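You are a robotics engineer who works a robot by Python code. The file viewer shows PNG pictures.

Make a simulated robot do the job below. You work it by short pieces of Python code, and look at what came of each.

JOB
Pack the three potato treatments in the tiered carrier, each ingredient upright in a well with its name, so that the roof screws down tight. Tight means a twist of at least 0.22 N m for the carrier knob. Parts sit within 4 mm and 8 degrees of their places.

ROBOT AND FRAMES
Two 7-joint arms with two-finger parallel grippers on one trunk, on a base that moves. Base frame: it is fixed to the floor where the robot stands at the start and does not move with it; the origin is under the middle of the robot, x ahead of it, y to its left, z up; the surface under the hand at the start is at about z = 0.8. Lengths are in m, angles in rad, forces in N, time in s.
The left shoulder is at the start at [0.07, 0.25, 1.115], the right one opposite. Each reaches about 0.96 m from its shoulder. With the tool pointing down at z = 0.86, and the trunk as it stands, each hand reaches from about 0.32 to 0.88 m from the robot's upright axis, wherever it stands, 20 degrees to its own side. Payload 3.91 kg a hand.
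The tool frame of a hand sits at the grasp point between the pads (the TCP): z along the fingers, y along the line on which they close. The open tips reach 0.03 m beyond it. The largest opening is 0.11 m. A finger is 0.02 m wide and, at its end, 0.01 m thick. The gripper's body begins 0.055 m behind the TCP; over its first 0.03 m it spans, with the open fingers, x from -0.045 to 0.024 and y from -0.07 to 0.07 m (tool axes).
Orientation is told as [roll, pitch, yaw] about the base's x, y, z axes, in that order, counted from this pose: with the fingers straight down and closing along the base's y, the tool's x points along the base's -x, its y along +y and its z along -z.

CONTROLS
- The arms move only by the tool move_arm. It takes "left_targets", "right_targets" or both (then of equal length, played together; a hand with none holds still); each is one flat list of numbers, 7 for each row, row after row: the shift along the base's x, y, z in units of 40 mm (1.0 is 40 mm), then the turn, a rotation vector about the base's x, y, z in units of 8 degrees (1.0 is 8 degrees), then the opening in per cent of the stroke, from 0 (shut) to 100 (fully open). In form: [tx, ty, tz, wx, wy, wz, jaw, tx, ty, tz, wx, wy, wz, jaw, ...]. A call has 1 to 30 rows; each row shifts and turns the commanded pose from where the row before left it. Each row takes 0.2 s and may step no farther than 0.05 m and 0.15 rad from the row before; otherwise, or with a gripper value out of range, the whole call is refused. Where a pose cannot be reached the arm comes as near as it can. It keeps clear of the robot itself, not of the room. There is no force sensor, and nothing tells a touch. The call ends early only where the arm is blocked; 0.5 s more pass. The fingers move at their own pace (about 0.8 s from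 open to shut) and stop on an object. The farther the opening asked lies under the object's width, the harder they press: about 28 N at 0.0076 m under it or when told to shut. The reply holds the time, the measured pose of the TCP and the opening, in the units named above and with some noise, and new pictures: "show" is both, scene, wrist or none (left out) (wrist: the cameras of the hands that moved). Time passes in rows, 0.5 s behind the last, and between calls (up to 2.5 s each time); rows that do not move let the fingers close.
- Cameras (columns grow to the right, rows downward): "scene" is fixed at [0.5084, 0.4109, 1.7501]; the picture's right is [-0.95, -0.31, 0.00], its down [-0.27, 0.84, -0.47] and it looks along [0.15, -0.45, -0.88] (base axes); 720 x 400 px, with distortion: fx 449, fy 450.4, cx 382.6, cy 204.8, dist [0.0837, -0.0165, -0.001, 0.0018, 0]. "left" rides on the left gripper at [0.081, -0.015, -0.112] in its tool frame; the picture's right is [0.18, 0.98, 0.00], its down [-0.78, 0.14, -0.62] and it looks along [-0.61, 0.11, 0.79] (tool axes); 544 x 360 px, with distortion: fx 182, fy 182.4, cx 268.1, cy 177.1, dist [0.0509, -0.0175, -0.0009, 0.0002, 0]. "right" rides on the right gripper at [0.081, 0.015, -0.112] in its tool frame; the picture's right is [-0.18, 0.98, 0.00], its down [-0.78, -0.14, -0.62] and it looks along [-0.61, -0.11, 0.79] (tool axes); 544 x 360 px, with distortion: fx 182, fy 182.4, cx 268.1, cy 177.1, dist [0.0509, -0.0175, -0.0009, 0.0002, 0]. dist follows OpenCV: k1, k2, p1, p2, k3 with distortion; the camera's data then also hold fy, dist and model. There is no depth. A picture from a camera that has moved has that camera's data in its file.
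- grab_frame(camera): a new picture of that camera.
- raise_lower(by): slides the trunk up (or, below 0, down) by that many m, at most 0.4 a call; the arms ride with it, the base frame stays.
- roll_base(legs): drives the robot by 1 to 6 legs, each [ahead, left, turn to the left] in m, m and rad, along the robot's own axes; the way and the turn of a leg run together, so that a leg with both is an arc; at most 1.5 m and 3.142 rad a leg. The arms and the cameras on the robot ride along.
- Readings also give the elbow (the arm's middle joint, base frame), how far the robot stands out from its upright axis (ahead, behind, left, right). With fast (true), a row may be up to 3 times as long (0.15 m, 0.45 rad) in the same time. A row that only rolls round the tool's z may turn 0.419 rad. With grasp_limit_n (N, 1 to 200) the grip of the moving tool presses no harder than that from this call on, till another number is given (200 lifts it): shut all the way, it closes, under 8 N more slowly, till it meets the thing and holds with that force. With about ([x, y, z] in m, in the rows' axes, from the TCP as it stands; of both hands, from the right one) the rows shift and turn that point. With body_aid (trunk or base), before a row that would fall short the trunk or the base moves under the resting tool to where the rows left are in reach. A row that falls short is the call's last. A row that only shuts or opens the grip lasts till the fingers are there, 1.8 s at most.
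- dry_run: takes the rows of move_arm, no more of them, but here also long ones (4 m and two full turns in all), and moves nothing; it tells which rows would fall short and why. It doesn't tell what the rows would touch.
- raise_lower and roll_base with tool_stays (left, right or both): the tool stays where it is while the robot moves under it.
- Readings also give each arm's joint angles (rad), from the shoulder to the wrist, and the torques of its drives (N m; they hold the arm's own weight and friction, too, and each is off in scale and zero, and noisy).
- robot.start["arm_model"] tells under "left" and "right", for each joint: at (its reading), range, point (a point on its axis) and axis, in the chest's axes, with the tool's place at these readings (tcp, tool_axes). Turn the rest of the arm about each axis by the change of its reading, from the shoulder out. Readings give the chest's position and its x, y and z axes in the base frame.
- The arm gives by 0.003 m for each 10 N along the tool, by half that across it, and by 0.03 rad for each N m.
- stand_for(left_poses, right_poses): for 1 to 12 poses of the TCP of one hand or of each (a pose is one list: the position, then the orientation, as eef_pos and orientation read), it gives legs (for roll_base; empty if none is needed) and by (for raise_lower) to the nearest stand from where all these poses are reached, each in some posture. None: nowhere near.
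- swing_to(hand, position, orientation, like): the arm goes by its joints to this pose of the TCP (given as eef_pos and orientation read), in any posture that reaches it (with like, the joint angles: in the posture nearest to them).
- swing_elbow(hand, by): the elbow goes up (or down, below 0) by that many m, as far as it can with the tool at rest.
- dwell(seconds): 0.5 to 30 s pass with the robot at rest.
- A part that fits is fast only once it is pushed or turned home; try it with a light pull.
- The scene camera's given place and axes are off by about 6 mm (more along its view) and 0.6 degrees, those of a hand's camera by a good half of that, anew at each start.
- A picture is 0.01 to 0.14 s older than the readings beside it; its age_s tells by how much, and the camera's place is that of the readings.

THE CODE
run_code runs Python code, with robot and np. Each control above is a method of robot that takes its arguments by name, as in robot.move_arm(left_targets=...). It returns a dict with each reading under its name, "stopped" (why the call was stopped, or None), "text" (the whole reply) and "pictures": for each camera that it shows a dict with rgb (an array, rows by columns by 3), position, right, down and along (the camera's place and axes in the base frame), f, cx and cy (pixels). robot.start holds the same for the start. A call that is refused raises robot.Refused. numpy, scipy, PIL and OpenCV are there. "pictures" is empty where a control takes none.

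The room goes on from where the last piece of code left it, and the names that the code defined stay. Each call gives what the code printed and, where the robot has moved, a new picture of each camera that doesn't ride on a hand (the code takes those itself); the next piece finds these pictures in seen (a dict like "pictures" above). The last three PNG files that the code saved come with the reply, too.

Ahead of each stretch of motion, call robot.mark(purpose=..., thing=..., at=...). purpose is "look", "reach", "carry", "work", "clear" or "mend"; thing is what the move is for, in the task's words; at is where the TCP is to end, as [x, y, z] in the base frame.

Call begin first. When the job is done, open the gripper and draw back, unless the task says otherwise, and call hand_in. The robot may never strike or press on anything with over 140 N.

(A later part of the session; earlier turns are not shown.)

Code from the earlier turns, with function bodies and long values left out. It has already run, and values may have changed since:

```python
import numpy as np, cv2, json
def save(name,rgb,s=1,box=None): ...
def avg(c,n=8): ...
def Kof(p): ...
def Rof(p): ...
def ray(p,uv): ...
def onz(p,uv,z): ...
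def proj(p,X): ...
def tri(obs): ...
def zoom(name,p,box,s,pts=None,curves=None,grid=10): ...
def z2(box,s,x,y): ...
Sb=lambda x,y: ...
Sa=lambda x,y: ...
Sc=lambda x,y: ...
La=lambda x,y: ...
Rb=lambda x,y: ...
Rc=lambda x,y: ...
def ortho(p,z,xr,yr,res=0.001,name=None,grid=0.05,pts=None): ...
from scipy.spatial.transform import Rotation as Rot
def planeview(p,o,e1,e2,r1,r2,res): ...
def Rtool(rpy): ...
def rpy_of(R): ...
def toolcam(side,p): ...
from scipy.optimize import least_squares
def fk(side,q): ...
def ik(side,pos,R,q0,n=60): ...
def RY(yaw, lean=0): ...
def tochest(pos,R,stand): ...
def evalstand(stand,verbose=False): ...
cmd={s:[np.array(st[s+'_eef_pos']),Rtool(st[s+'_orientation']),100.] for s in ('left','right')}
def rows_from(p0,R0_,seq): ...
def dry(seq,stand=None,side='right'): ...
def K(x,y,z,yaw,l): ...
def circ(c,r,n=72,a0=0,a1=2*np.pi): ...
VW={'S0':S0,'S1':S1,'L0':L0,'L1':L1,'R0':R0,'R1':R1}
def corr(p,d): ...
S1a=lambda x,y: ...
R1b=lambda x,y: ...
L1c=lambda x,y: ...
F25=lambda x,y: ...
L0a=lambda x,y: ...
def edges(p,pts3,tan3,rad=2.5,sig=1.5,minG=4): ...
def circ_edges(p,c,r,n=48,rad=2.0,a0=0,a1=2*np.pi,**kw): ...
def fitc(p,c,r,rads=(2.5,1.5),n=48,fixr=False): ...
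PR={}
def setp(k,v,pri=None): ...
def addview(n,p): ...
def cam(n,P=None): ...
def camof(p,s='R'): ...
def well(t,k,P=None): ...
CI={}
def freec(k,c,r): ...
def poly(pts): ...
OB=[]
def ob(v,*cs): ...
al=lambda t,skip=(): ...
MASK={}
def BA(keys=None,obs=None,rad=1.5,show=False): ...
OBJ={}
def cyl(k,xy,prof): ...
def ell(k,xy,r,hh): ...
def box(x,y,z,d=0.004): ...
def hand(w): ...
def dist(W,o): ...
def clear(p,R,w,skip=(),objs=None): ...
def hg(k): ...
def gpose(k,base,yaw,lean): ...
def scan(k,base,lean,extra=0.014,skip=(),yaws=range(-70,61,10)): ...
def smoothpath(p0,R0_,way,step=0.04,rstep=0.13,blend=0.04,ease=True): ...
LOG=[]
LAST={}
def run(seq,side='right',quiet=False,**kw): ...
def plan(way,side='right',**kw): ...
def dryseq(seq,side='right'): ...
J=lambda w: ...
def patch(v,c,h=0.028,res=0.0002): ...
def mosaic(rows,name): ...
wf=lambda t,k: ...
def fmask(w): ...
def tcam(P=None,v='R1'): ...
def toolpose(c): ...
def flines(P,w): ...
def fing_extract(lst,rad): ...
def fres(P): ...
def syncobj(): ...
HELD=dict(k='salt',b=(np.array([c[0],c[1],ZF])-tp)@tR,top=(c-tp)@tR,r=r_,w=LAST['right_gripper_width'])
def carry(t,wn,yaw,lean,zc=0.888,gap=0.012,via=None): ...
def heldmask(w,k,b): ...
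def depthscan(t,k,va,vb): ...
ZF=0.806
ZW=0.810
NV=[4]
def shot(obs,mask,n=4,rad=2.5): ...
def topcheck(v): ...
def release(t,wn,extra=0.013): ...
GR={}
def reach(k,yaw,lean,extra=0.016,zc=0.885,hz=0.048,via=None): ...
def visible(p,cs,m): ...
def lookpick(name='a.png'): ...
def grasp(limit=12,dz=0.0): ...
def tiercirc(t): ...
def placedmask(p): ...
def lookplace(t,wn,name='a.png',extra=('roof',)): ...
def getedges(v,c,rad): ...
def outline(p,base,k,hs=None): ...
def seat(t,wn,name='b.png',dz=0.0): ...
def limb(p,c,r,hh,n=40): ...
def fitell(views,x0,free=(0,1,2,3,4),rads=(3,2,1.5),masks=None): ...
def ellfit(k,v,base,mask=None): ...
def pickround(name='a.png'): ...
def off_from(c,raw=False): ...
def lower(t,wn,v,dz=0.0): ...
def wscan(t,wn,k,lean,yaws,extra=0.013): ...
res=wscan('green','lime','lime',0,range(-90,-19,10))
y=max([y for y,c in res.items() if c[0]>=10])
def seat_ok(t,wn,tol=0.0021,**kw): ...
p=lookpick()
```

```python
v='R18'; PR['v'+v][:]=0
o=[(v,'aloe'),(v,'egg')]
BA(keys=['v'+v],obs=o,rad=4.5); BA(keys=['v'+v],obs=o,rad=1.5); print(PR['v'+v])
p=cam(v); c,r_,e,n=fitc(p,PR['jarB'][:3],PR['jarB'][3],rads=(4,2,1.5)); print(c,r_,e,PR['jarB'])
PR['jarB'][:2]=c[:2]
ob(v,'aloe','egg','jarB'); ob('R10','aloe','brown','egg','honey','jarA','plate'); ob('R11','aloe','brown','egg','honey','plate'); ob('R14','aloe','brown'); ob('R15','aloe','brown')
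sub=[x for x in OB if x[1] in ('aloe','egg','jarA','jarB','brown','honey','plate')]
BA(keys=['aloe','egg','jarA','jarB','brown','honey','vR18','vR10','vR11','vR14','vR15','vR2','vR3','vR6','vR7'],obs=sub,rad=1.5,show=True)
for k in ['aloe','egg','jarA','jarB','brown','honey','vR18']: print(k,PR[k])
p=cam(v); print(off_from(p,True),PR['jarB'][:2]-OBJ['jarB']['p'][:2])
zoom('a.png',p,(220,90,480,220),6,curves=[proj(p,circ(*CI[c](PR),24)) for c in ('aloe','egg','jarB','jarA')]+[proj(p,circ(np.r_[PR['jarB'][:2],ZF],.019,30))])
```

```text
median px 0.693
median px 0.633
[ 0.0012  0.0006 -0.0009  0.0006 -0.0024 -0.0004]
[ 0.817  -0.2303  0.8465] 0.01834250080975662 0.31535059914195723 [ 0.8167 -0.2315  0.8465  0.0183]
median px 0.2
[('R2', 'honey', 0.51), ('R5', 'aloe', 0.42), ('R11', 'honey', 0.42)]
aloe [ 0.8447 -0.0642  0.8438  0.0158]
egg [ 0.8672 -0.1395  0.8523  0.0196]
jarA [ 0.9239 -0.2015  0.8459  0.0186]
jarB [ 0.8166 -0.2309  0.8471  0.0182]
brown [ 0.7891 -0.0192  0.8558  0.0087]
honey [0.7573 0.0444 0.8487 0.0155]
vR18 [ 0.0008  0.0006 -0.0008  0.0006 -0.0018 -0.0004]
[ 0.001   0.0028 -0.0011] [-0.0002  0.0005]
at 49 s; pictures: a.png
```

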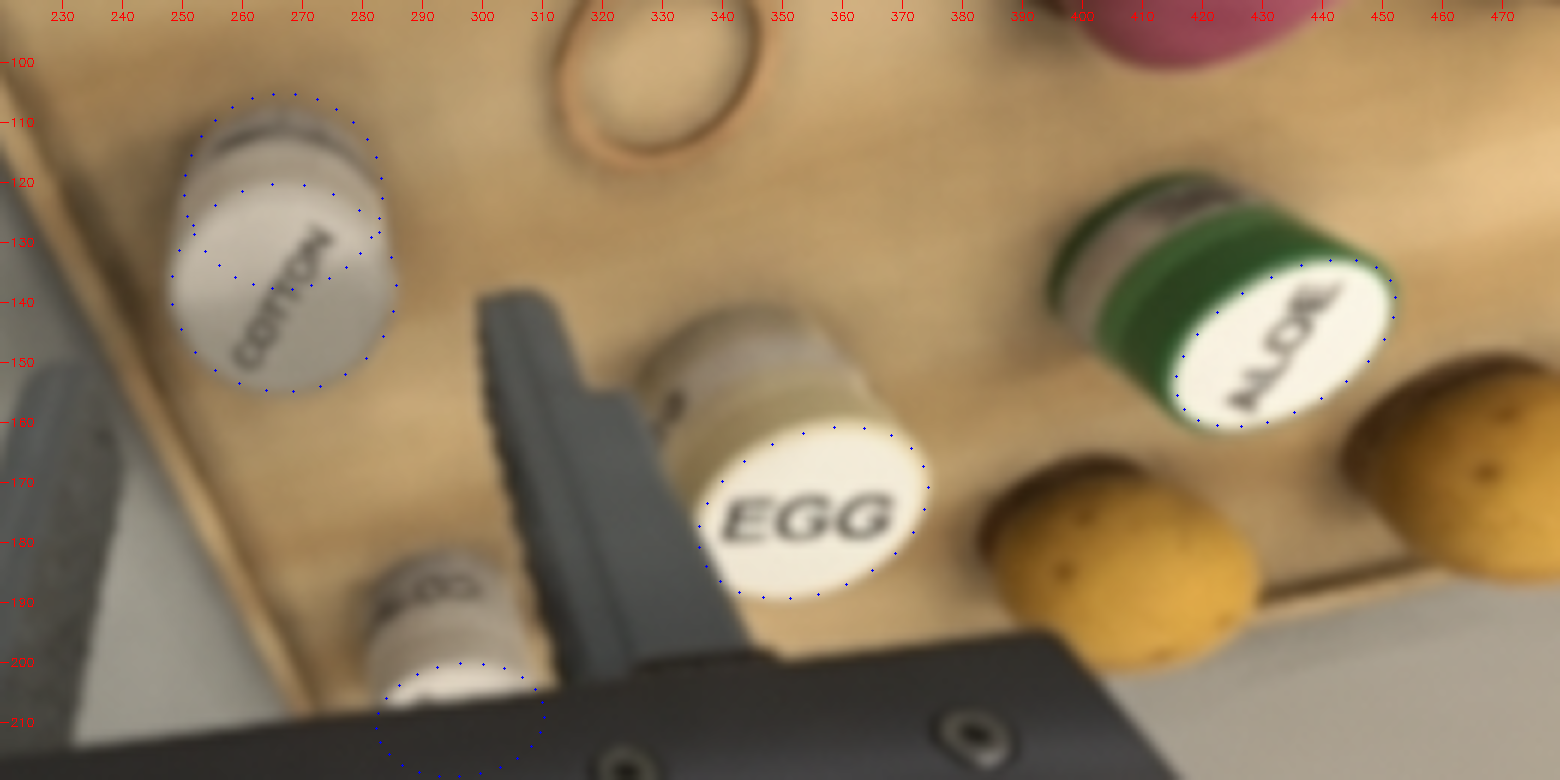

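```python
for k in ('jarA','jarB','cotton'): PR[k][2]=0.8458 if k!='cotton' else PR[k][2]
p=cam('R18'); c,r_,e,n=fitc(p,PR['jarB'][:3],PR['jarB'][3]); PR['jarB'][:2]=c[:2]; print(c)
syncobj()
p=grasp()
tp,tR=toolpose(p)
zoom('b.png',p,(200,100,340,215),7,curves=[proj(p,circ(tp+tR@HELD['top'],HELD['r'],30)),proj(p,circ(tp+tR@HELD['b'],.019,30))])
assert abs(HELD['b'][0])<0.003
carry('green','sugar',15,0)
v=lookplace('green','sugar')
```

```text
[ 0.8172 -0.2309  0.8458]
t 51.5 rows 5 pos [ 0.8173 -0.2312  0.854 ] err mm [-0.4  1.6 -0.3] rot mrad [2. 4. 2.] w 0.0369 q [1.396, 0.965, -1.47, 1.119, -1.641, 1.487, -2.728]
median px 0.215
median px 0.228
moved by grip [0.6 0. ] fit 0.23
R19 ['aloe'] bottom in tool [-0.0001  0.0002  0.0482] planned [0.    0.    0.048]
11 every row is in reach
t 54.8 rows 11 pos [ 0.583  -0.1951  0.8864] err mm [0.3 2.4 8. ] rot mrad [ 9. -1. -2.] w 0.011 q [1.349, 1.361, -1.449, 2.044, -1.655, 1.499, -2.368]
median px 0.227
median px 0.194
R20 [-0.0002 -0.0002  0.0003  0.0002  0.0004 -0.0003] off [-0.0006  0.0012  0.003 ] bottom - well [0.0025 0.0001 0.0187]
top moved in hand (mm, if level) [0.8 0.2 0. ] fit 0.54 bottom at [ 0.5836 -0.1959  0.8372]
at 55 s; pictures: scene, b.png, a.png
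```

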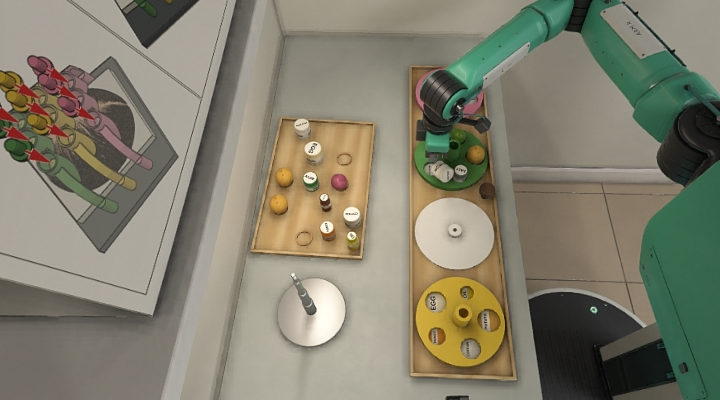

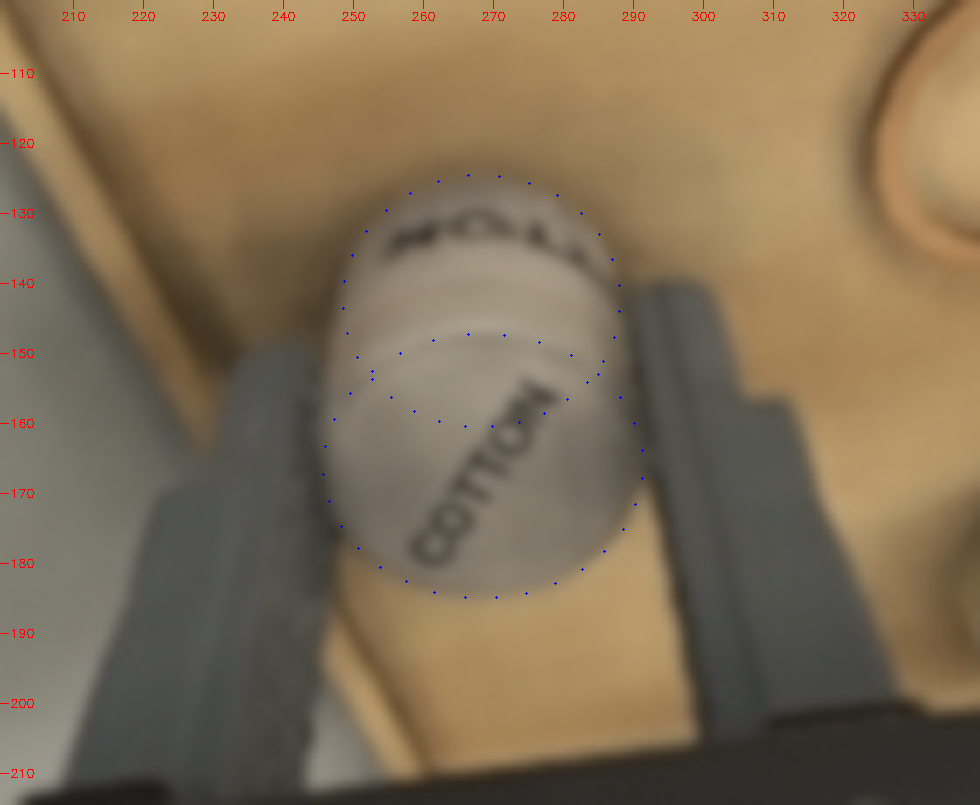

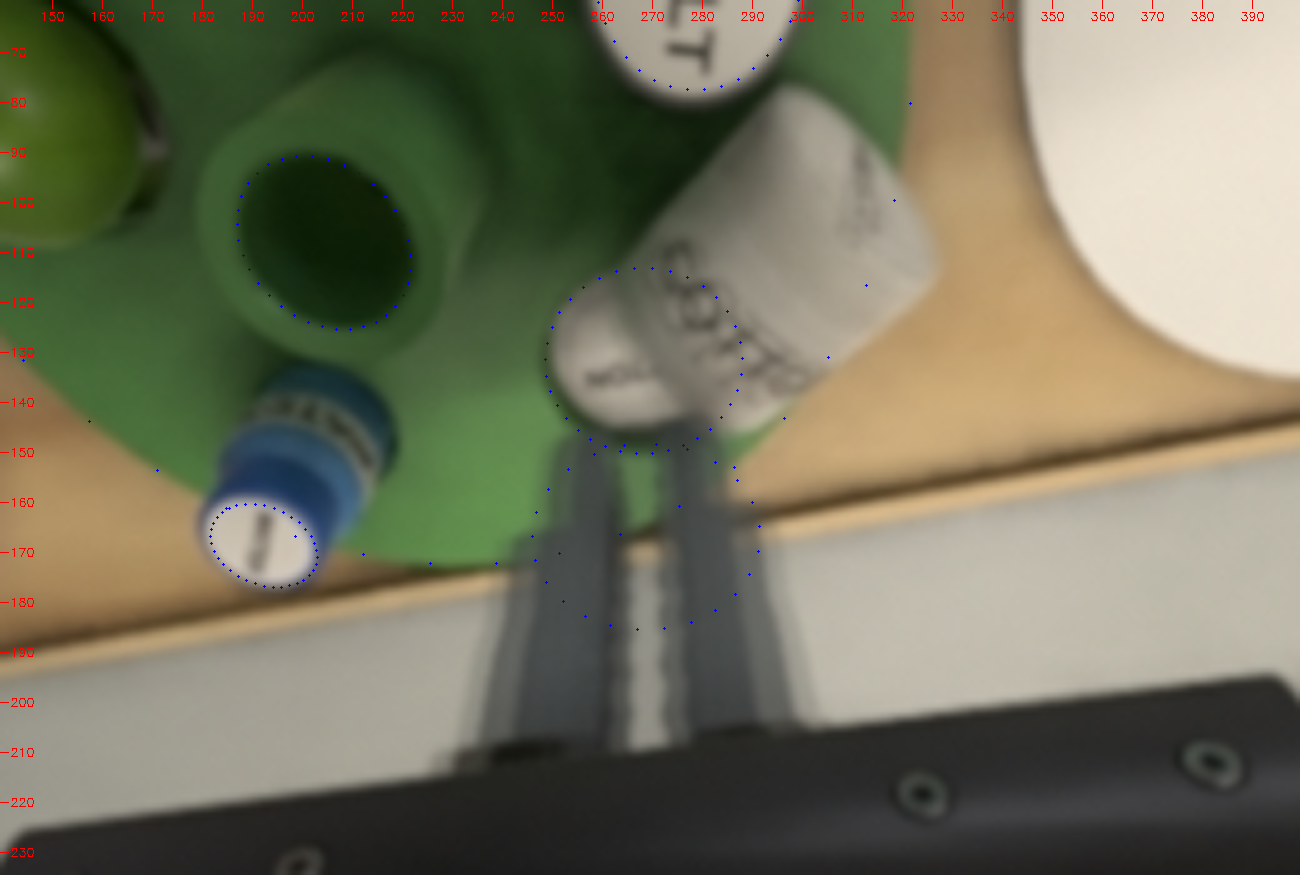

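```python
print(LAST['text'])
Sm=avg('scene',8); Rm=avg('right',4)
print(Rm['position'],VW['R20']['position'],Rm['age_s'])
zoom('a.png',Sm,(400,110,510,210),10)
zoom('b.png',Rm,(100,0,420,220),5)
zoom('c.png',avg('left',3),(0,0,544,240),2.5)
for l in LOG[-4:]: print(l[1],l[3],l[5],l[7])
```

```text
time: 54.8
left_eef_pos: [0.4166, 0.3984, 1.1141]
left_orientation: [0.001, 0.002, 0.35]
left_gripper_width: 0.1099
left_joint angles: [1.623, 0.726, -1.136, 1.881, 1.765, -2.002, 1.208]
left_joint torques: [23.84, 0.64, 8.04, -3.04, 0.03, -0.01, 0.0]
left_elbow: [0.1771, 0.6375, 1.1462]
right_eef_pos: [0.583, -0.1951, 0.8864]
right_orientation: [0.008, -0.003, 0.26]
right_gripper_width: 0.011
right_joint angles: [1.349, 1.361, -1.449, 2.044, -1.655, 1.499, -2.368]
right_joint torques: [9.86, 0.0, 3.52, 0.52, 0.12, 0.13, 0.23]
right_elbow: [0.3732, -0.5057, 1.1058]
right joints allow a turn about the tool's z of: [5.236, -0.524]
trunk travel left (down, up): [-0.554, 0.386]
robot x, y, heading: [0.0008, 0.0405, 0.348]
stands out: [0.573, 0.29, 0.583, 0.712]
chest position: [-0.003, 0.0358, 1.1226]
chest axes: [[0.9394, 0.3428, -0.0029], [-0.3428, 0.9394, 0.0004], [0.0028, 0.0006, 1.0]]
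[ 0.5017 -0.2038  0.9971] [ 0.5006 -0.2028  0.9972] 0.052
[ 0.5468 -0.3024  0.85  ] [ 0.5437 -0.304   0.85  ] 0.0479 [6.96, 3.28, 5.53, 1.21, -0.05, -0.16, 0.2]
[ 0.8184 -0.2329  0.9017] [ 0.8173 -0.2296  0.9005] 0.0538 [22.41, -1.64, 5.91, 0.11, -0.02, -0.12, 0.2]
[ 0.8177 -0.2328  0.8543] [ 0.8173 -0.2312  0.854 ] 0.0369 [22.83, -0.47, 5.72, 0.81, 0.03, -0.06, 0.18]
[ 0.5827 -0.1975  0.8784] [ 0.583  -0.1951  0.8864] 0.011 [9.86, 0.0, 3.52, 0.52, 0.12, 0.13, 0.23]
at 55 s; pictures: a.png, b.png, c.png
```

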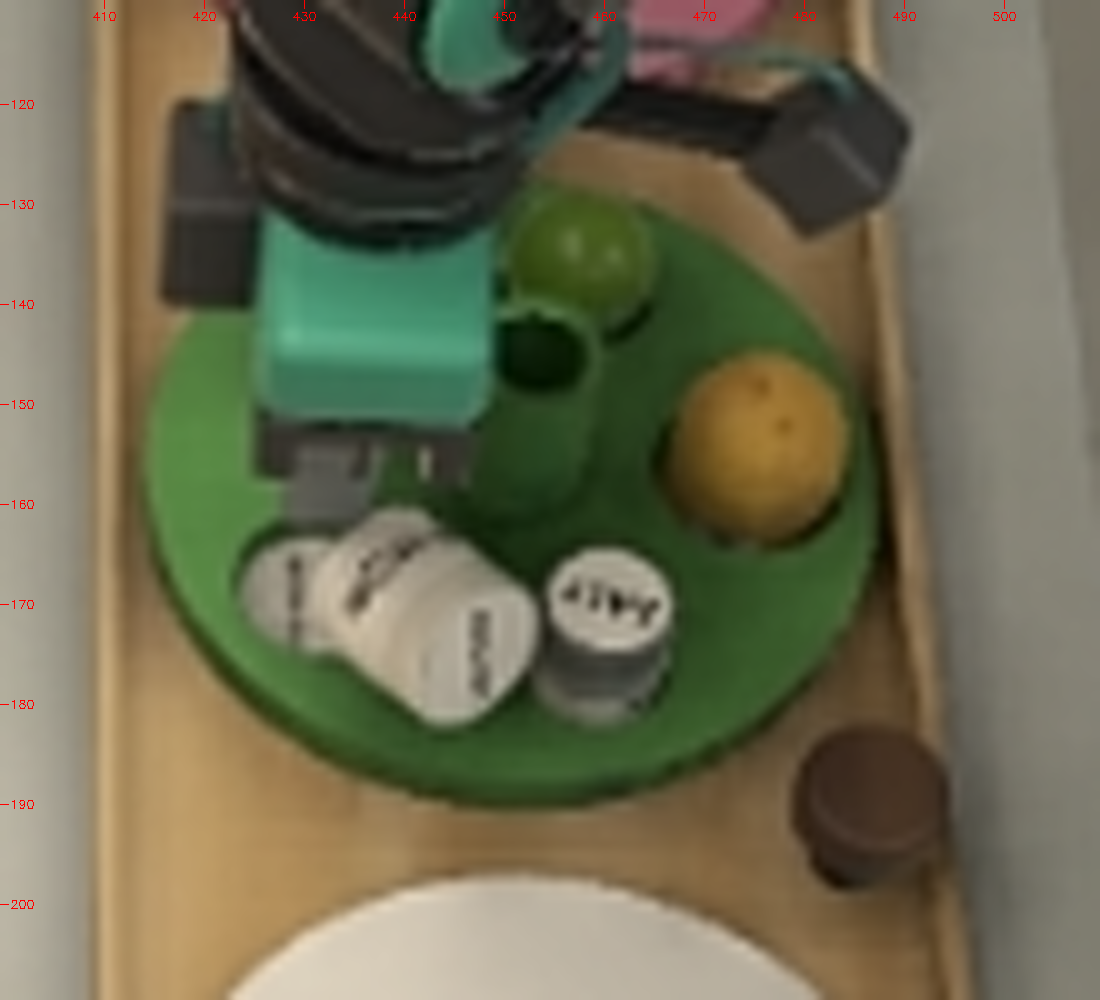

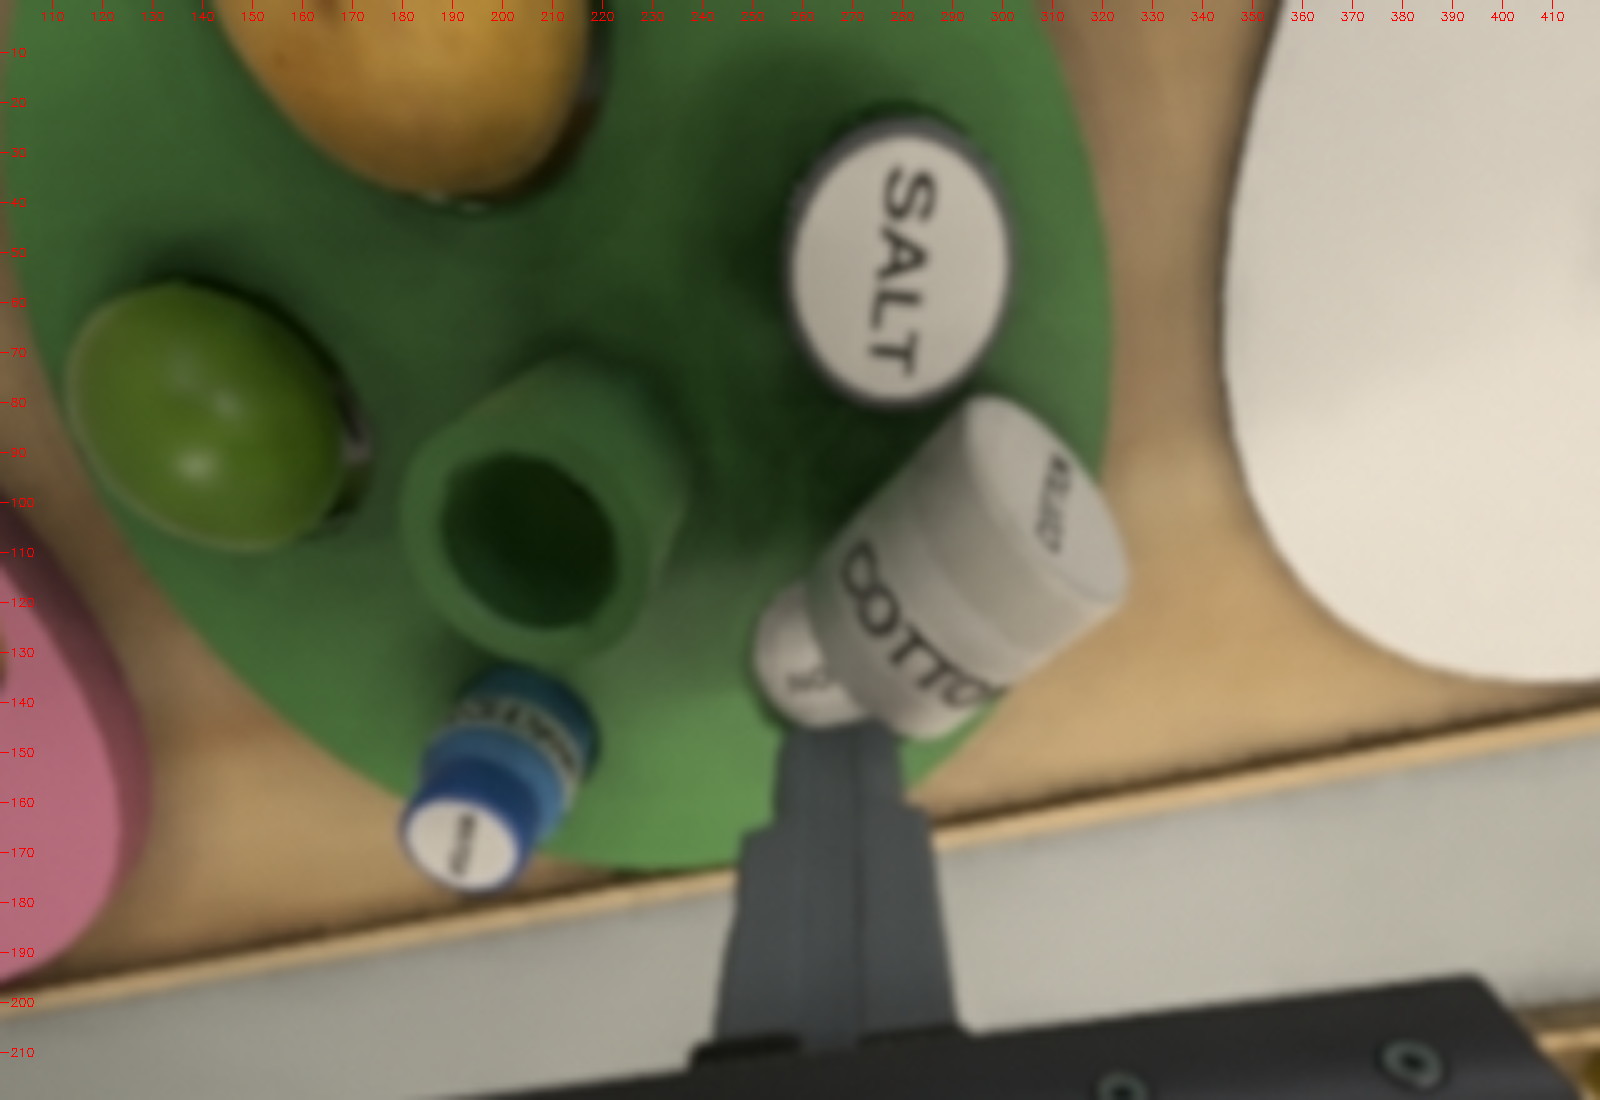

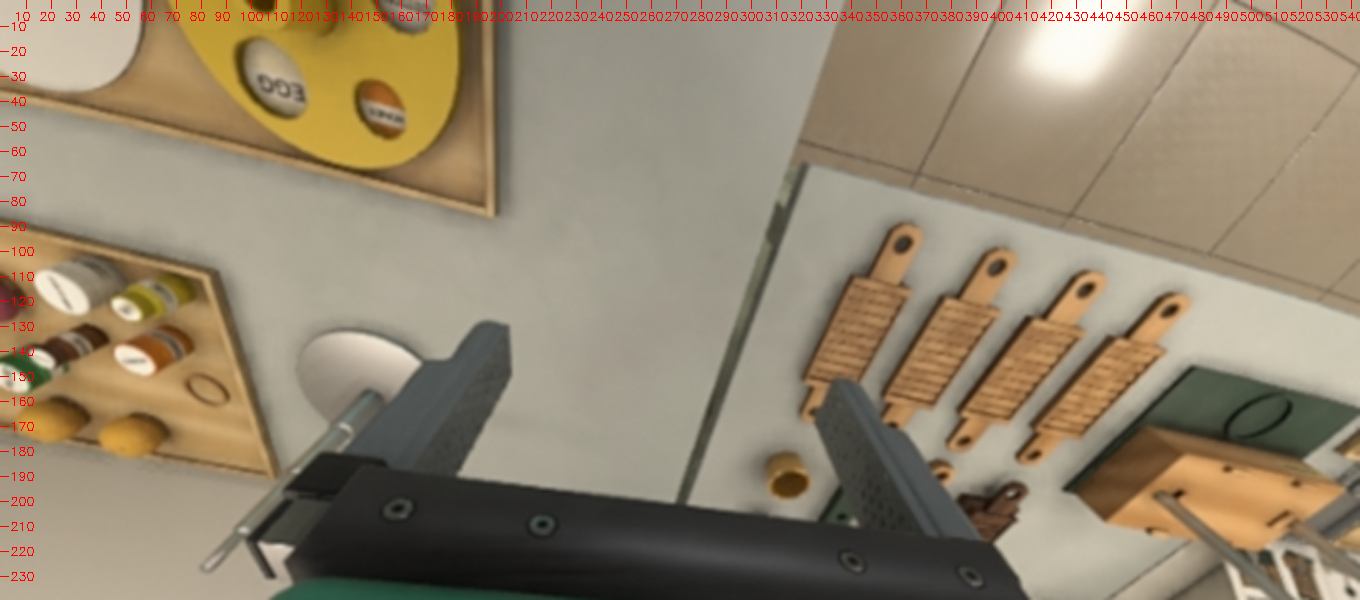

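```python
NV[0]+=1; vm='R%d'%NV[0]; addview(vm,Rm); addview('S3',Sm); MASK[vm]=fmask(0.0); MASK[vm+'b']=MASK[vm]
o=[(vm,c) for c in ('rim_green','bore_green','roof')]
BA(keys=['v'+vm],obs=o,rad=2.5); BA(keys=['v'+vm],obs=o,rad=1.5)
p=cam(vm); tp,tR=toolpose(p); print(tp,PR['v'+vm])
Sm_=lambda x,y:z2((400,110),10,x,y); Rm_=lambda x,y:z2((100,0),5,x,y)
lid,e=tri([(cam('S3'),Sm_(474,657)),(p,Rm_(1047,503))]); print(lid,e)
def frame(ax):
    ax=ax/np.linalg.norm(ax); e1=np.cross(ax,[0,0,1.]); e1/=np.linalg.norm(e1); return ax,e1,np.cross(e1,ax)
def axis(az,el): return np.array([np.cos(el)*np.cos(az),np.cos(el)*np.sin(az),np.sin(el)])
def cylpts(p,x,r=0.0188,h=0.04):
    ax,e1,e2=frame(axis(x[3],x[4])); c=x[:3]; X=[];T=[]
    d=p['position']-c; dp=d-ax*(d@ax); D=np.linalg.norm(dp); dp/=D; s=np.cross(ax,dp); ca=r/D; sa=np.sqrt(1-ca*ca)
    for sg in (-1,1):
        for t in np.linspace(-h/2*0.8,h/2*0.8,10): X.append(c+ax*t+r*(ca*dp+sg*sa*s)); T.append(ax)
    for end in (-1,1):
        facing=(p['position']-(c+ax*end*h/2))@ax*end>0
        for a in (np.linspace(0,2*np.pi,24,endpoint=False) if facing else np.linspace(-1.3,1.3,12)):
            X.append(c+ax*end*h/2+r*(np.cos(a)*dp+np.sin(a)*s)); T.append(-np.sin(a)*dp+np.cos(a)*s)
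    return np.array(X),np.array(T)
def fitcyl(views,x,rads=(5,3,2,1.5),r=0.0188,h=0.04):
    x=np.array(x,float)
    for rad in rads:
        E=[]
        for v in views:
            p=cam(v); X,T=cylpts(p,x,r,h); e,k=edges(p,X,T,rad if v[0]!='S' else max(1.5,rad/2),sig=3)
            if v in MASK: ok=MASK[v][np.round(e[:,1]).astype(int),np.round(e[:,0]).astype(int)]==0; e=e[ok];k=k[ok]
            t=proj(p,X[k]+1e-4*T[k])-proj(p,X[k]); t/=np.linalg.norm(t,axis=1,keepdims=True); E.append((p,k,e,np.c_[-t[:,1],t[:,0]],len(X)))
        def f(y):
            out=[]
            for p,k,e,n,m in E:
                X=cylpts(p,y,r,h)[0]
                out.append(((proj(p,X[k])-e)*n).sum(1) if len(X)==m else np.full(len(k),5.))
            return np.concatenate(out)
        s=least_squares(f,x,loss='cauchy',f_scale=0.5,x_scale=[.001]*3+[.05]*2); x=s.x
    return x,np.median(np.abs(s.fun))
az=np.radians(145); x0=np.r_[lid-0.02*axis(az,0.1),az,0.1]
xj,e=fitcyl([vm,'S3'],x0); print(xj[:3],np.degrees(xj[3:]),e, 'base',xj[:3]-0.02*axis(*xj[3:]),'well',well('green','sugar'),'salt',well('green','salt'))
zoom('a.png',cam('S3'),(410,140,480,200),14,curves=[proj(cam('S3'),cylpts(cam('S3'),xj)[0])])
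zoom('b.png',p,(220,50,360,180),8,curves=[proj(p,cylpts(p,xj)[0])])
```

```text
median px 0.221
median px 0.218
[ 0.5837 -0.1969  0.885 ] [ 0.     -0.0002  0.     -0.0008 -0.001   0.0002]
[ 0.5387 -0.169   0.8477] [array([-0.1, -0. ]), array([ 0.1, -0.2])]
[ 0.5533 -0.1799  0.8427] [143.2979  16.7746] 0.31734808939455755 base [ 0.5687 -0.1913  0.8369] well [ 0.5811 -0.1961  0.8185] salt [ 0.5118 -0.1945  0.8185]
at 55 s; pictures: a.png, b.png
```

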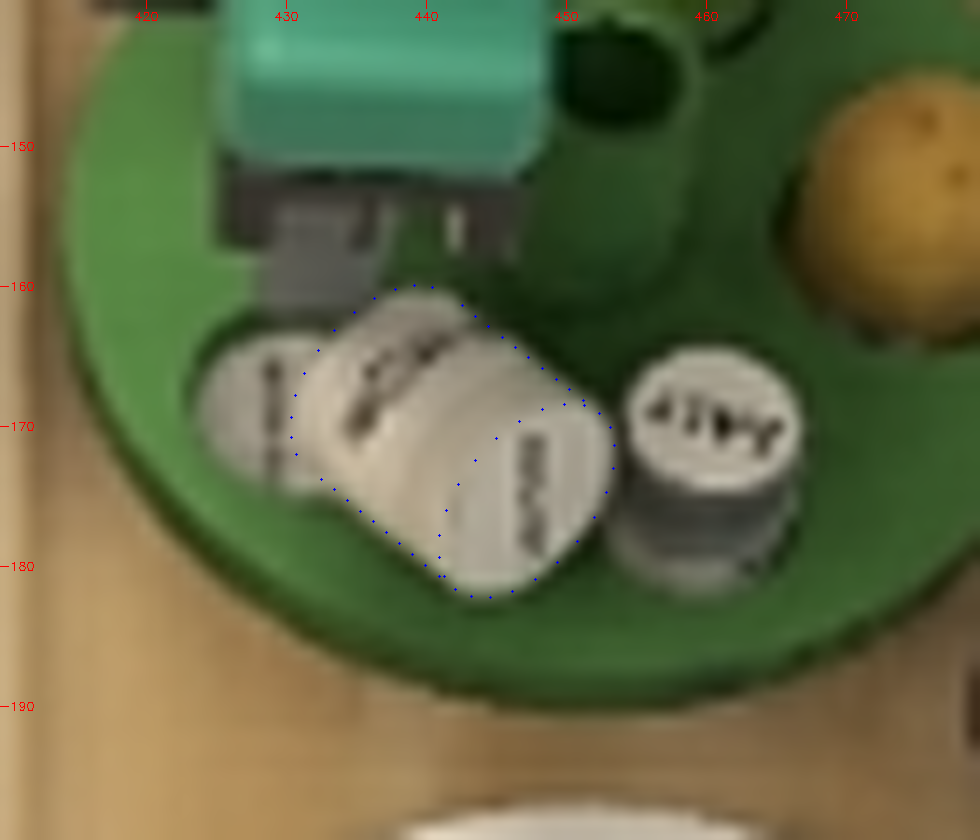

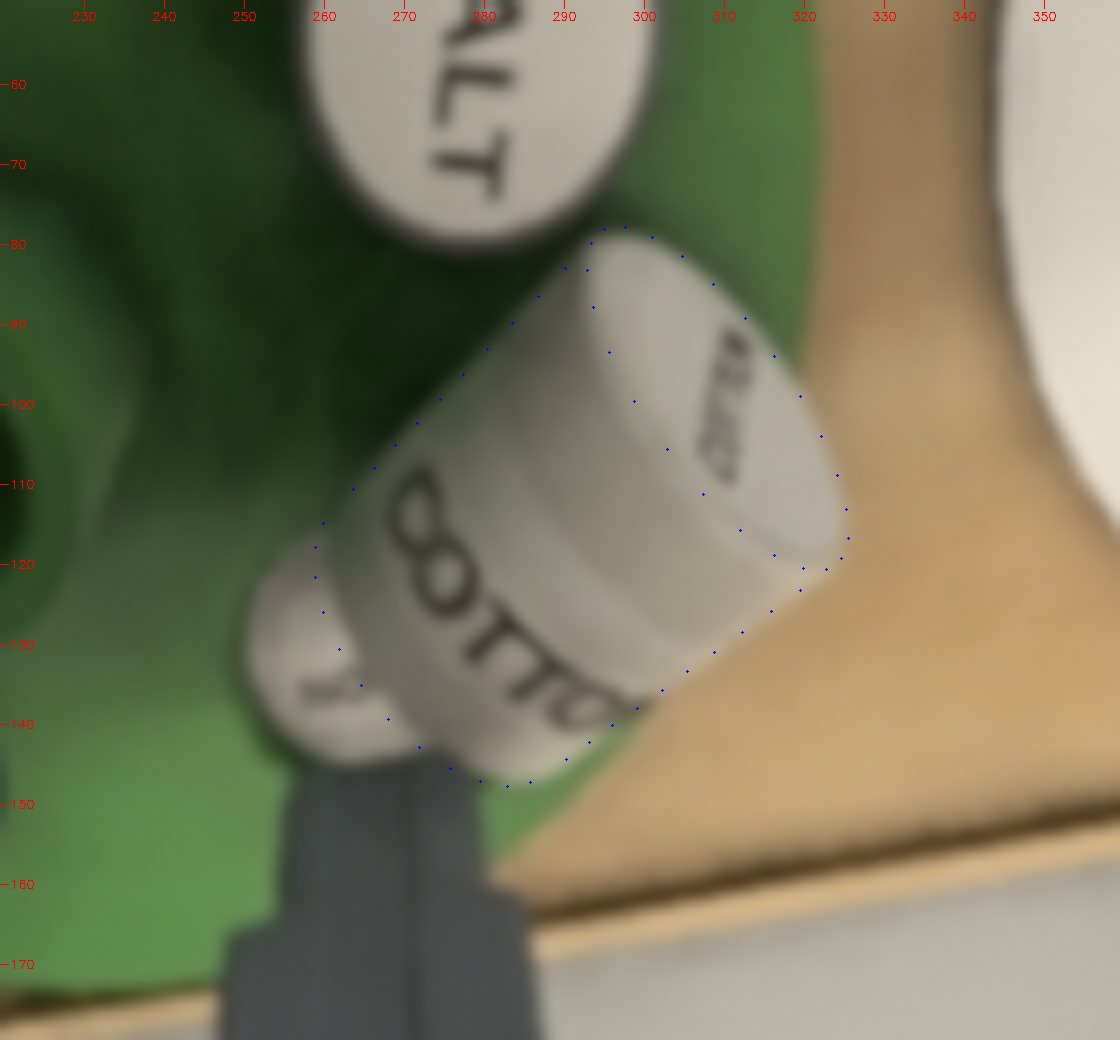

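```python
p0,Rc0,_=cmd['right']
seq=[(p0+[0,0,z],Rc0,0) for z in (0.004,0.007,0.0095,0.012,0.015,0.019,0.027)]+[(p0+[0,0,0.04],Rc0,J(0.054))]
robot.mark(purpose='mend',thing='fallen cotton jar',at=[float(v) for v in seq[-1][0]])
run(seq)
def settle(c='right',n=12):
    last=None
    for i in range(n):
        p=robot.grab_frame(camera=c)['pictures'][c]
    return p
settle()
Sm=avg('scene',8); Rm=avg('right',4)
zoom('a.png',Sm,(400,110,510,210),10)
zoom('b.png',Rm,(100,0,420,220),5)
```

```text
t 57.4 rows 8 pos [ 0.5812 -0.1945  0.9192] err mm [-1.5  3.   0.8] rot mrad [-0.  4. -5.] w 0.0537 q [1.393, 1.36, -1.401, 2.056, -1.604, 1.583, -2.358]
at 57 s; pictures: scene, a.png, b.png
```

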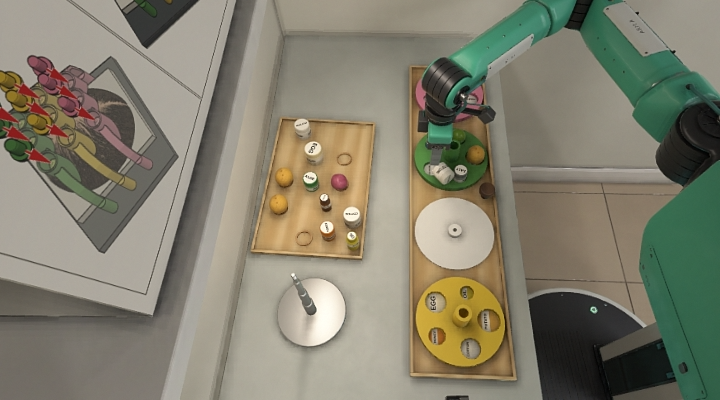

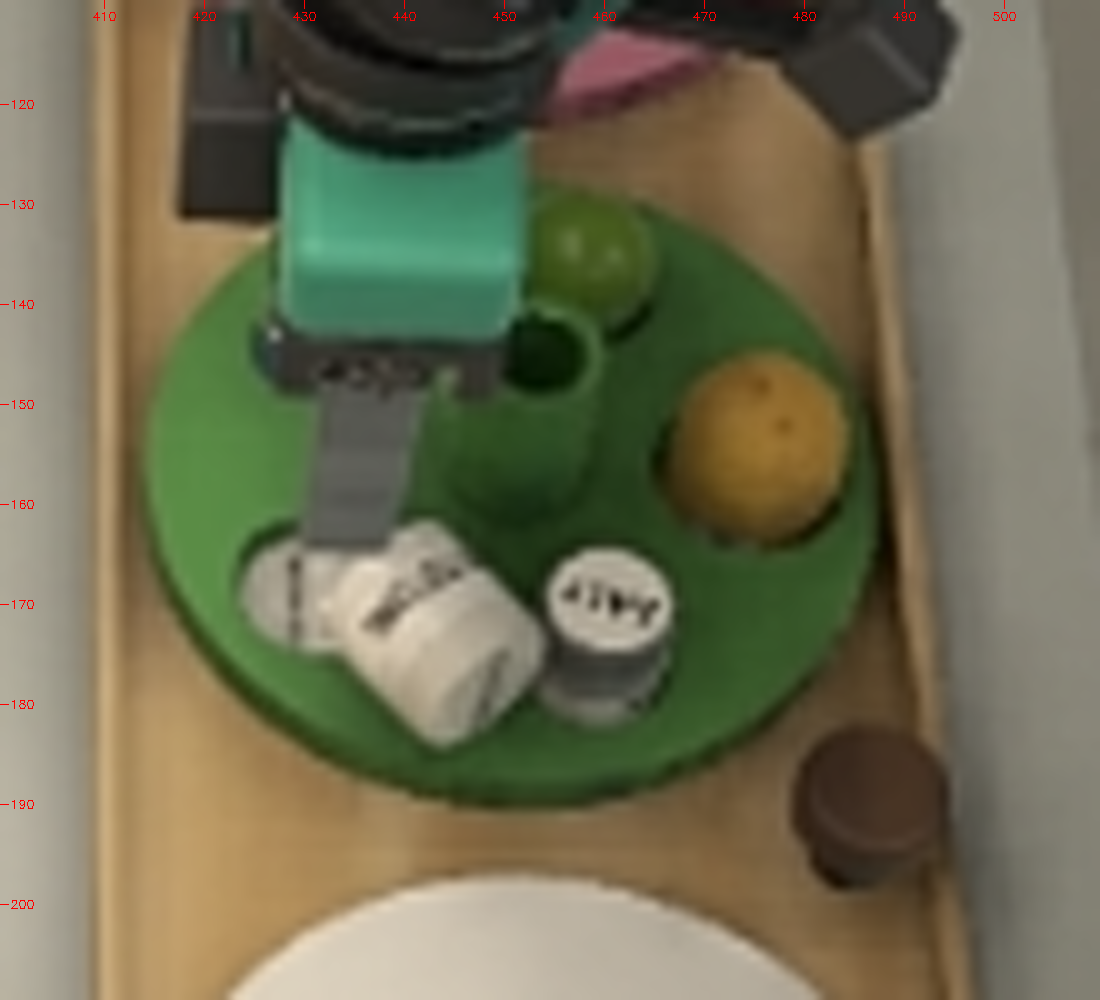

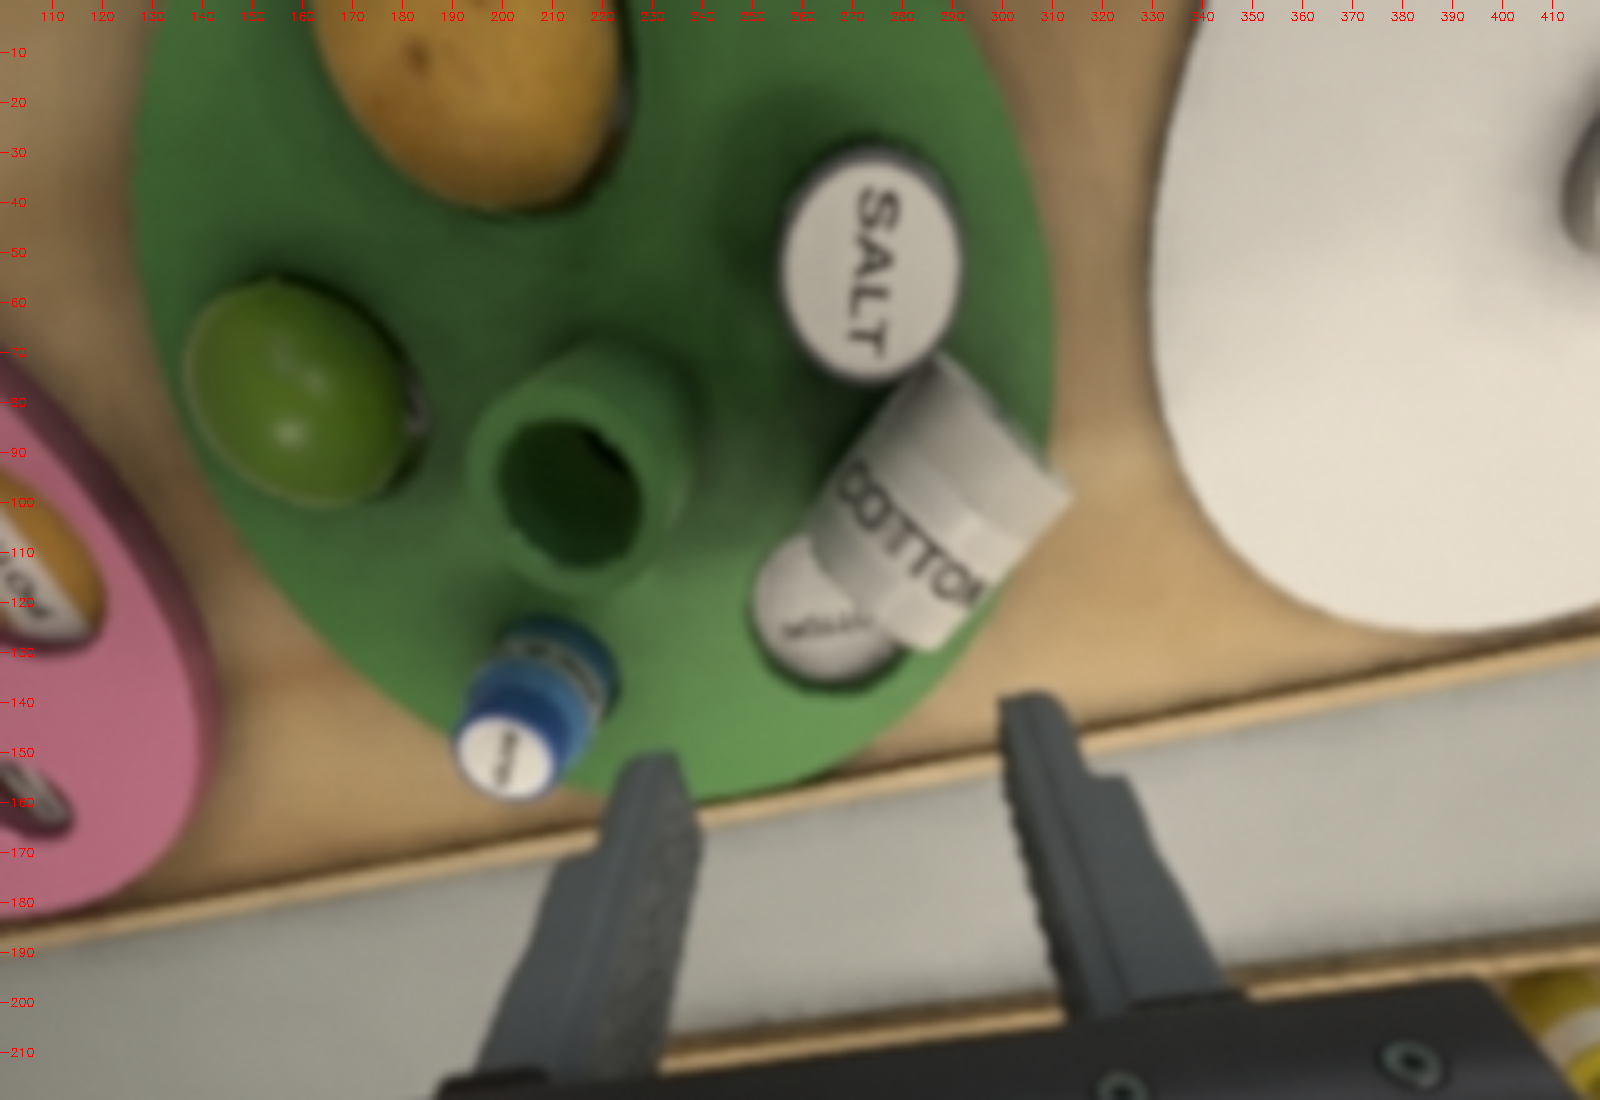

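```python
NV[0]+=1; vm='R%d'%NV[0]; addview(vm,Rm); addview('S4',Sm); MASK[vm]=fmask(0.054)
o=[(vm,c) for c in ('rim_green','bore_green','roof')]
BA(keys=['v'+vm],obs=o,rad=2.5); BA(keys=['v'+vm],obs=o,rad=1.5); p=cam(vm)
xj,e=fitcyl([vm,'S4'],[0.55,-0.18,0.8373,np.radians(138),0.0]); print(xj[:3],np.degrees(xj[3:]),e,off_from(p,True))
c,r_,e,n=fitc(p,CI['in_salt'](PR)[0],PR['salt'][3]); print('salt',c,well('green','salt'))
zoom('b.png',p,(220,40,340,150),8,curves=[proj(p,cylpts(p,xj)[0])])
JB=OBJ.pop('jarB'); OBJ['salt']['prof']=[(0,.037,.016)]; OBJ['salt']['p'][:2]=c[:2]
ax=axis(xj[3],0); yw=np.degrees(xj[3])-180
def clear_all(p,R,w,skip=()):
    W=hand(w)@R.T+p; out={k:round(dist(W,o)*1000,1) for k,o in OBJ.items() if k not in skip and np.hypot(*(o['p'][:2]-p[:2]))<0.35}
    return sorted(out.items(),key=lambda x:x[1])[:3]
for al_ in (25,35,40,45,50):
    for sh in (0.0,0.005,0.009):
        for sg in (0.02,):
            R=RY(yw,al_); g=xj[:3]-ax*sh-sg*R[:,2]
            print(al_,sh,sg,[(k,float(d)) for k,d in clear_all(g,R,0.048)])
```

```text
median px 0.234
median px 0.218
[ 0.5497 -0.1784  0.8382] [143.7415  -0.0885] 0.35449022737988645 [-0.0017  0.0034  0.0011]
salt [ 0.5126 -0.1949  0.846 ] [ 0.5118 -0.1945  0.8185]
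25 0.0 0.02 [('salt', -7.0), ('tier_green', 6.4), ('roof', 36.8)]
25 0.005 0.02 [('salt', -3.3), ('tier_green', 6.4), ('roof', 41.2)]
25 0.009 0.02 [('salt', -0.5), ('tier_green', 6.4), ('pot3', 43.1)]
35 0.0 0.02 [('salt', -8.0), ('tier_green', 5.8), ('roof', 37.4)]
35 0.005 0.02 [('salt', -5.3), ('tier_green', 5.8), ('roof', 41.4)]
35 0.009 0.02 [('salt', -3.0), ('tier_green', 5.8), ('pot3', 42.8)]
40 0.0 0.02 [('salt', -8.6), ('tier_green', 5.6), ('roof', 37.2)]
40 0.005 0.02 [('salt', -5.5), ('tier_green', 5.6), ('roof', 40.9)]
40 0.009 0.02 [('salt', -3.5), ('tier_green', 5.6), ('pot3', 42.7)]
45 0.0 0.02 [('salt', -8.5), ('tier_green', 5.6), ('roof', 29.7)]
45 0.005 0.02 [('salt', -6.0), ('tier_green', 5.6), ('roof', 29.7)]
45 0.009 0.02 [('salt', -3.8), ('tier_green', 5.6), ('roof', 29.7)]
50 0.0 0.02 [('salt', -9.4), ('tier_green', 5.6), ('roof', 15.2)]
50 0.005 0.02 [('salt', -7.5), ('tier_green', 5.6), ('roof', 15.2)]
50 0.009 0.02 [('salt', -5.5), ('tier_green', 5.6), ('roof', 15.2)]
at 57 s; pictures: b.png
```

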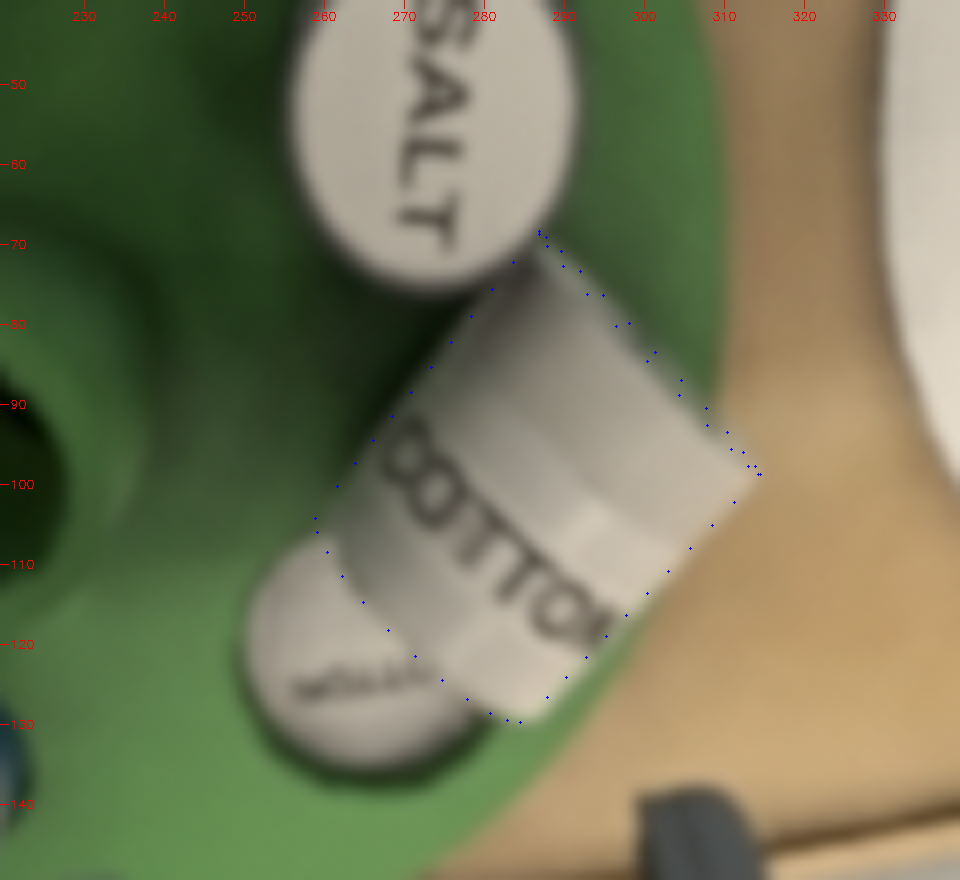

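```python
ZA=0.8378
def lying(c,az,al_,sh,sg):
    a=axis(np.radians(az),0); R=RY(az-180,al_); return np.r_[c[:2],ZA]-a*sh-sg*R[:,2],R
fmt=lambda L:[(k,float(d)) for k,d in L]
AZ0=np.degrees(xj[3])
for al_ in (20,30,35,40):
    for sh in (0.014,0.017,0.02):
        print('first',al_,sh,fmt(clear_all(*lying(xj,AZ0,al_,sh,0.024),0.047)))
best=[]
gc=PR['green'][:2]; wc=well('green','sugar')[:2]
for dx in np.arange(0.0,0.026,0.004):
  for dy in np.arange(0,0.02,0.004):
    for az in (115,125,135,144):
        c=xj[:2]+[dx,dy]; a=axis(np.radians(az),0)[:2]; ts=np.linspace(-0.018,0.018,37); L_=c+ts[:,None]*a
        sup=(np.linalg.norm(L_-gc,axis=1)<0.088)&(np.linalg.norm(L_-wc,axis=1)>0.0215)
        if not sup.any(): continue
        m=min(-ts[sup].min(),ts[sup].max()); rimm=0.09-np.linalg.norm(c-gc)
        if m<0.008 or rimm<0.012: continue
        g,R=lying(c,az,40,-0.004,0.024); W=hand(0.046)@R.T+g
        best.append((round(dist(W,OBJ['salt'])*1000,1),round(dx,3),round(dy,3),az,round(m,3),round(rimm,3)))
for b in sorted(best,reverse=True)[:8]: print([float(x) for x in b])
```

```text
first 20 0.014 [('salt', 4.0), ('tier_green', 6.6), ('pot3', 44.4)]
first 20 0.017 [('tier_green', 5.6), ('salt', 6.8), ('pot3', 44.3)]
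first 20 0.02 [('tier_green', 4.2), ('salt', 9.6), ('pot3', 44.5)]
first 30 0.014 [('salt', 1.5), ('tier_green', 6.5), ('pot3', 43.7)]
first 30 0.017 [('salt', 3.8), ('tier_green', 5.5), ('pot3', 43.5)]
first 30 0.02 [('tier_green', 4.9), ('salt', 6.4), ('pot3', 43.5)]
first 35 0.014 [('salt', -0.2), ('tier_green', 6.5), ('pot3', 43.4)]
first 35 0.017 [('salt', 2.5), ('tier_green', 5.5), ('pot3', 43.2)]
first 35 0.02 [('salt', 4.5), ('tier_green', 4.9), ('pot3', 43.2)]
first 40 0.014 [('salt', -1.0), ('tier_green', 6.6), ('pot3', 43.3)]
first 40 0.017 [('salt', 0.5), ('tier_green', 5.6), ('roof', 42.8)]
first 40 0.02 [('salt', 2.6), ('tier_green', 4.9), ('roof', 41.8)]
[5.8, 0.012, 0.008, 115.0, 0.011, 0.016]
[5.2, 0.012, 0.008, 125.0, 0.01, 0.016]
[4.2, 0.008, 0.012, 125.0, 0.013, 0.012]
[3.9, 0.008, 0.012, 115.0, 0.012, 0.012]
[3.0, 0.008, 0.012, 135.0, 0.016, 0.012]
[2.2, 0.008, 0.008, 115.0, 0.014, 0.016]
[2.0, 0.008, 0.008, 125.0, 0.013, 0.016]
[1.3, 0.012, 0.008, 135.0, 0.01, 0.016]
at 57 s; pictures: none, as the robot has not moved
```

```python
c2=xj[:2]+[0.012,0.008]; AZ2=122
g1,R1_=lying(xj,AZ0,20,0.014,0.024); g1b,R1b_=lying(c2,AZ2,20,0.014,0.024); g2,R2_=lying(c2,AZ2,40,-0.004,0.024)
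print(fmt(clear_all(g2,R2_,0.046)))
bt=(np.r_[c2,ZA]-0.02*axis(np.radians(AZ2),0)-g2)@R2_; print('base in tool',bt)
wv=well('green','sugar'); wv[2]=ZW
for yw in (-20,-10,0,10,20):
    Rp=RY(yw,-50); gp=wv-Rp@bt
    print(yw,gp,fmt(clear_all(gp,Rp,0.05)))
    mid=Rot.from_matrix([R2_,Rp]).mean().as_matrix()
    print('   ',dry([(g1+[0,0,.05],R1_),(g1,R1_),(g1b,R1b_),(g2,R2_),(g2+[0,0,.06],R2_),((g2+gp)/2+[0,0,.075],mid),(gp+[0,0,0.06],Rp),(gp,Rp)]))
```

```text
[('salt', 5.6), ('tier_green', 8.3), ('roof', 38.7)]
base in tool [-0.0184  0.      0.0394]
-20 [ 0.5984 -0.2024  0.8494] [('tier_green', 4.0), ('water', 4.4), ('salt', 37.8)]
    every row is in reach
-10 [ 0.5993 -0.1993  0.8494] [('tier_green', 4.0), ('water', 8.8), ('salt', 42.4)]
    every row is in reach
0 [ 0.5995 -0.1961  0.8494] [('tier_green', 4.0), ('water', 13.3), ('salt', 46.2)]
    every row is in reach
10 [ 0.5993 -0.1929  0.8494] [('tier_green', 4.0), ('water', 16.7), ('salt', 41.5)]
    every row is in reach
20 [ 0.5984 -0.1898  0.8494] [('tier_green', 4.0), ('water', 20.9), ('salt', 37.0)]
    every row is in reach
at 57 s; pictures: scene
```

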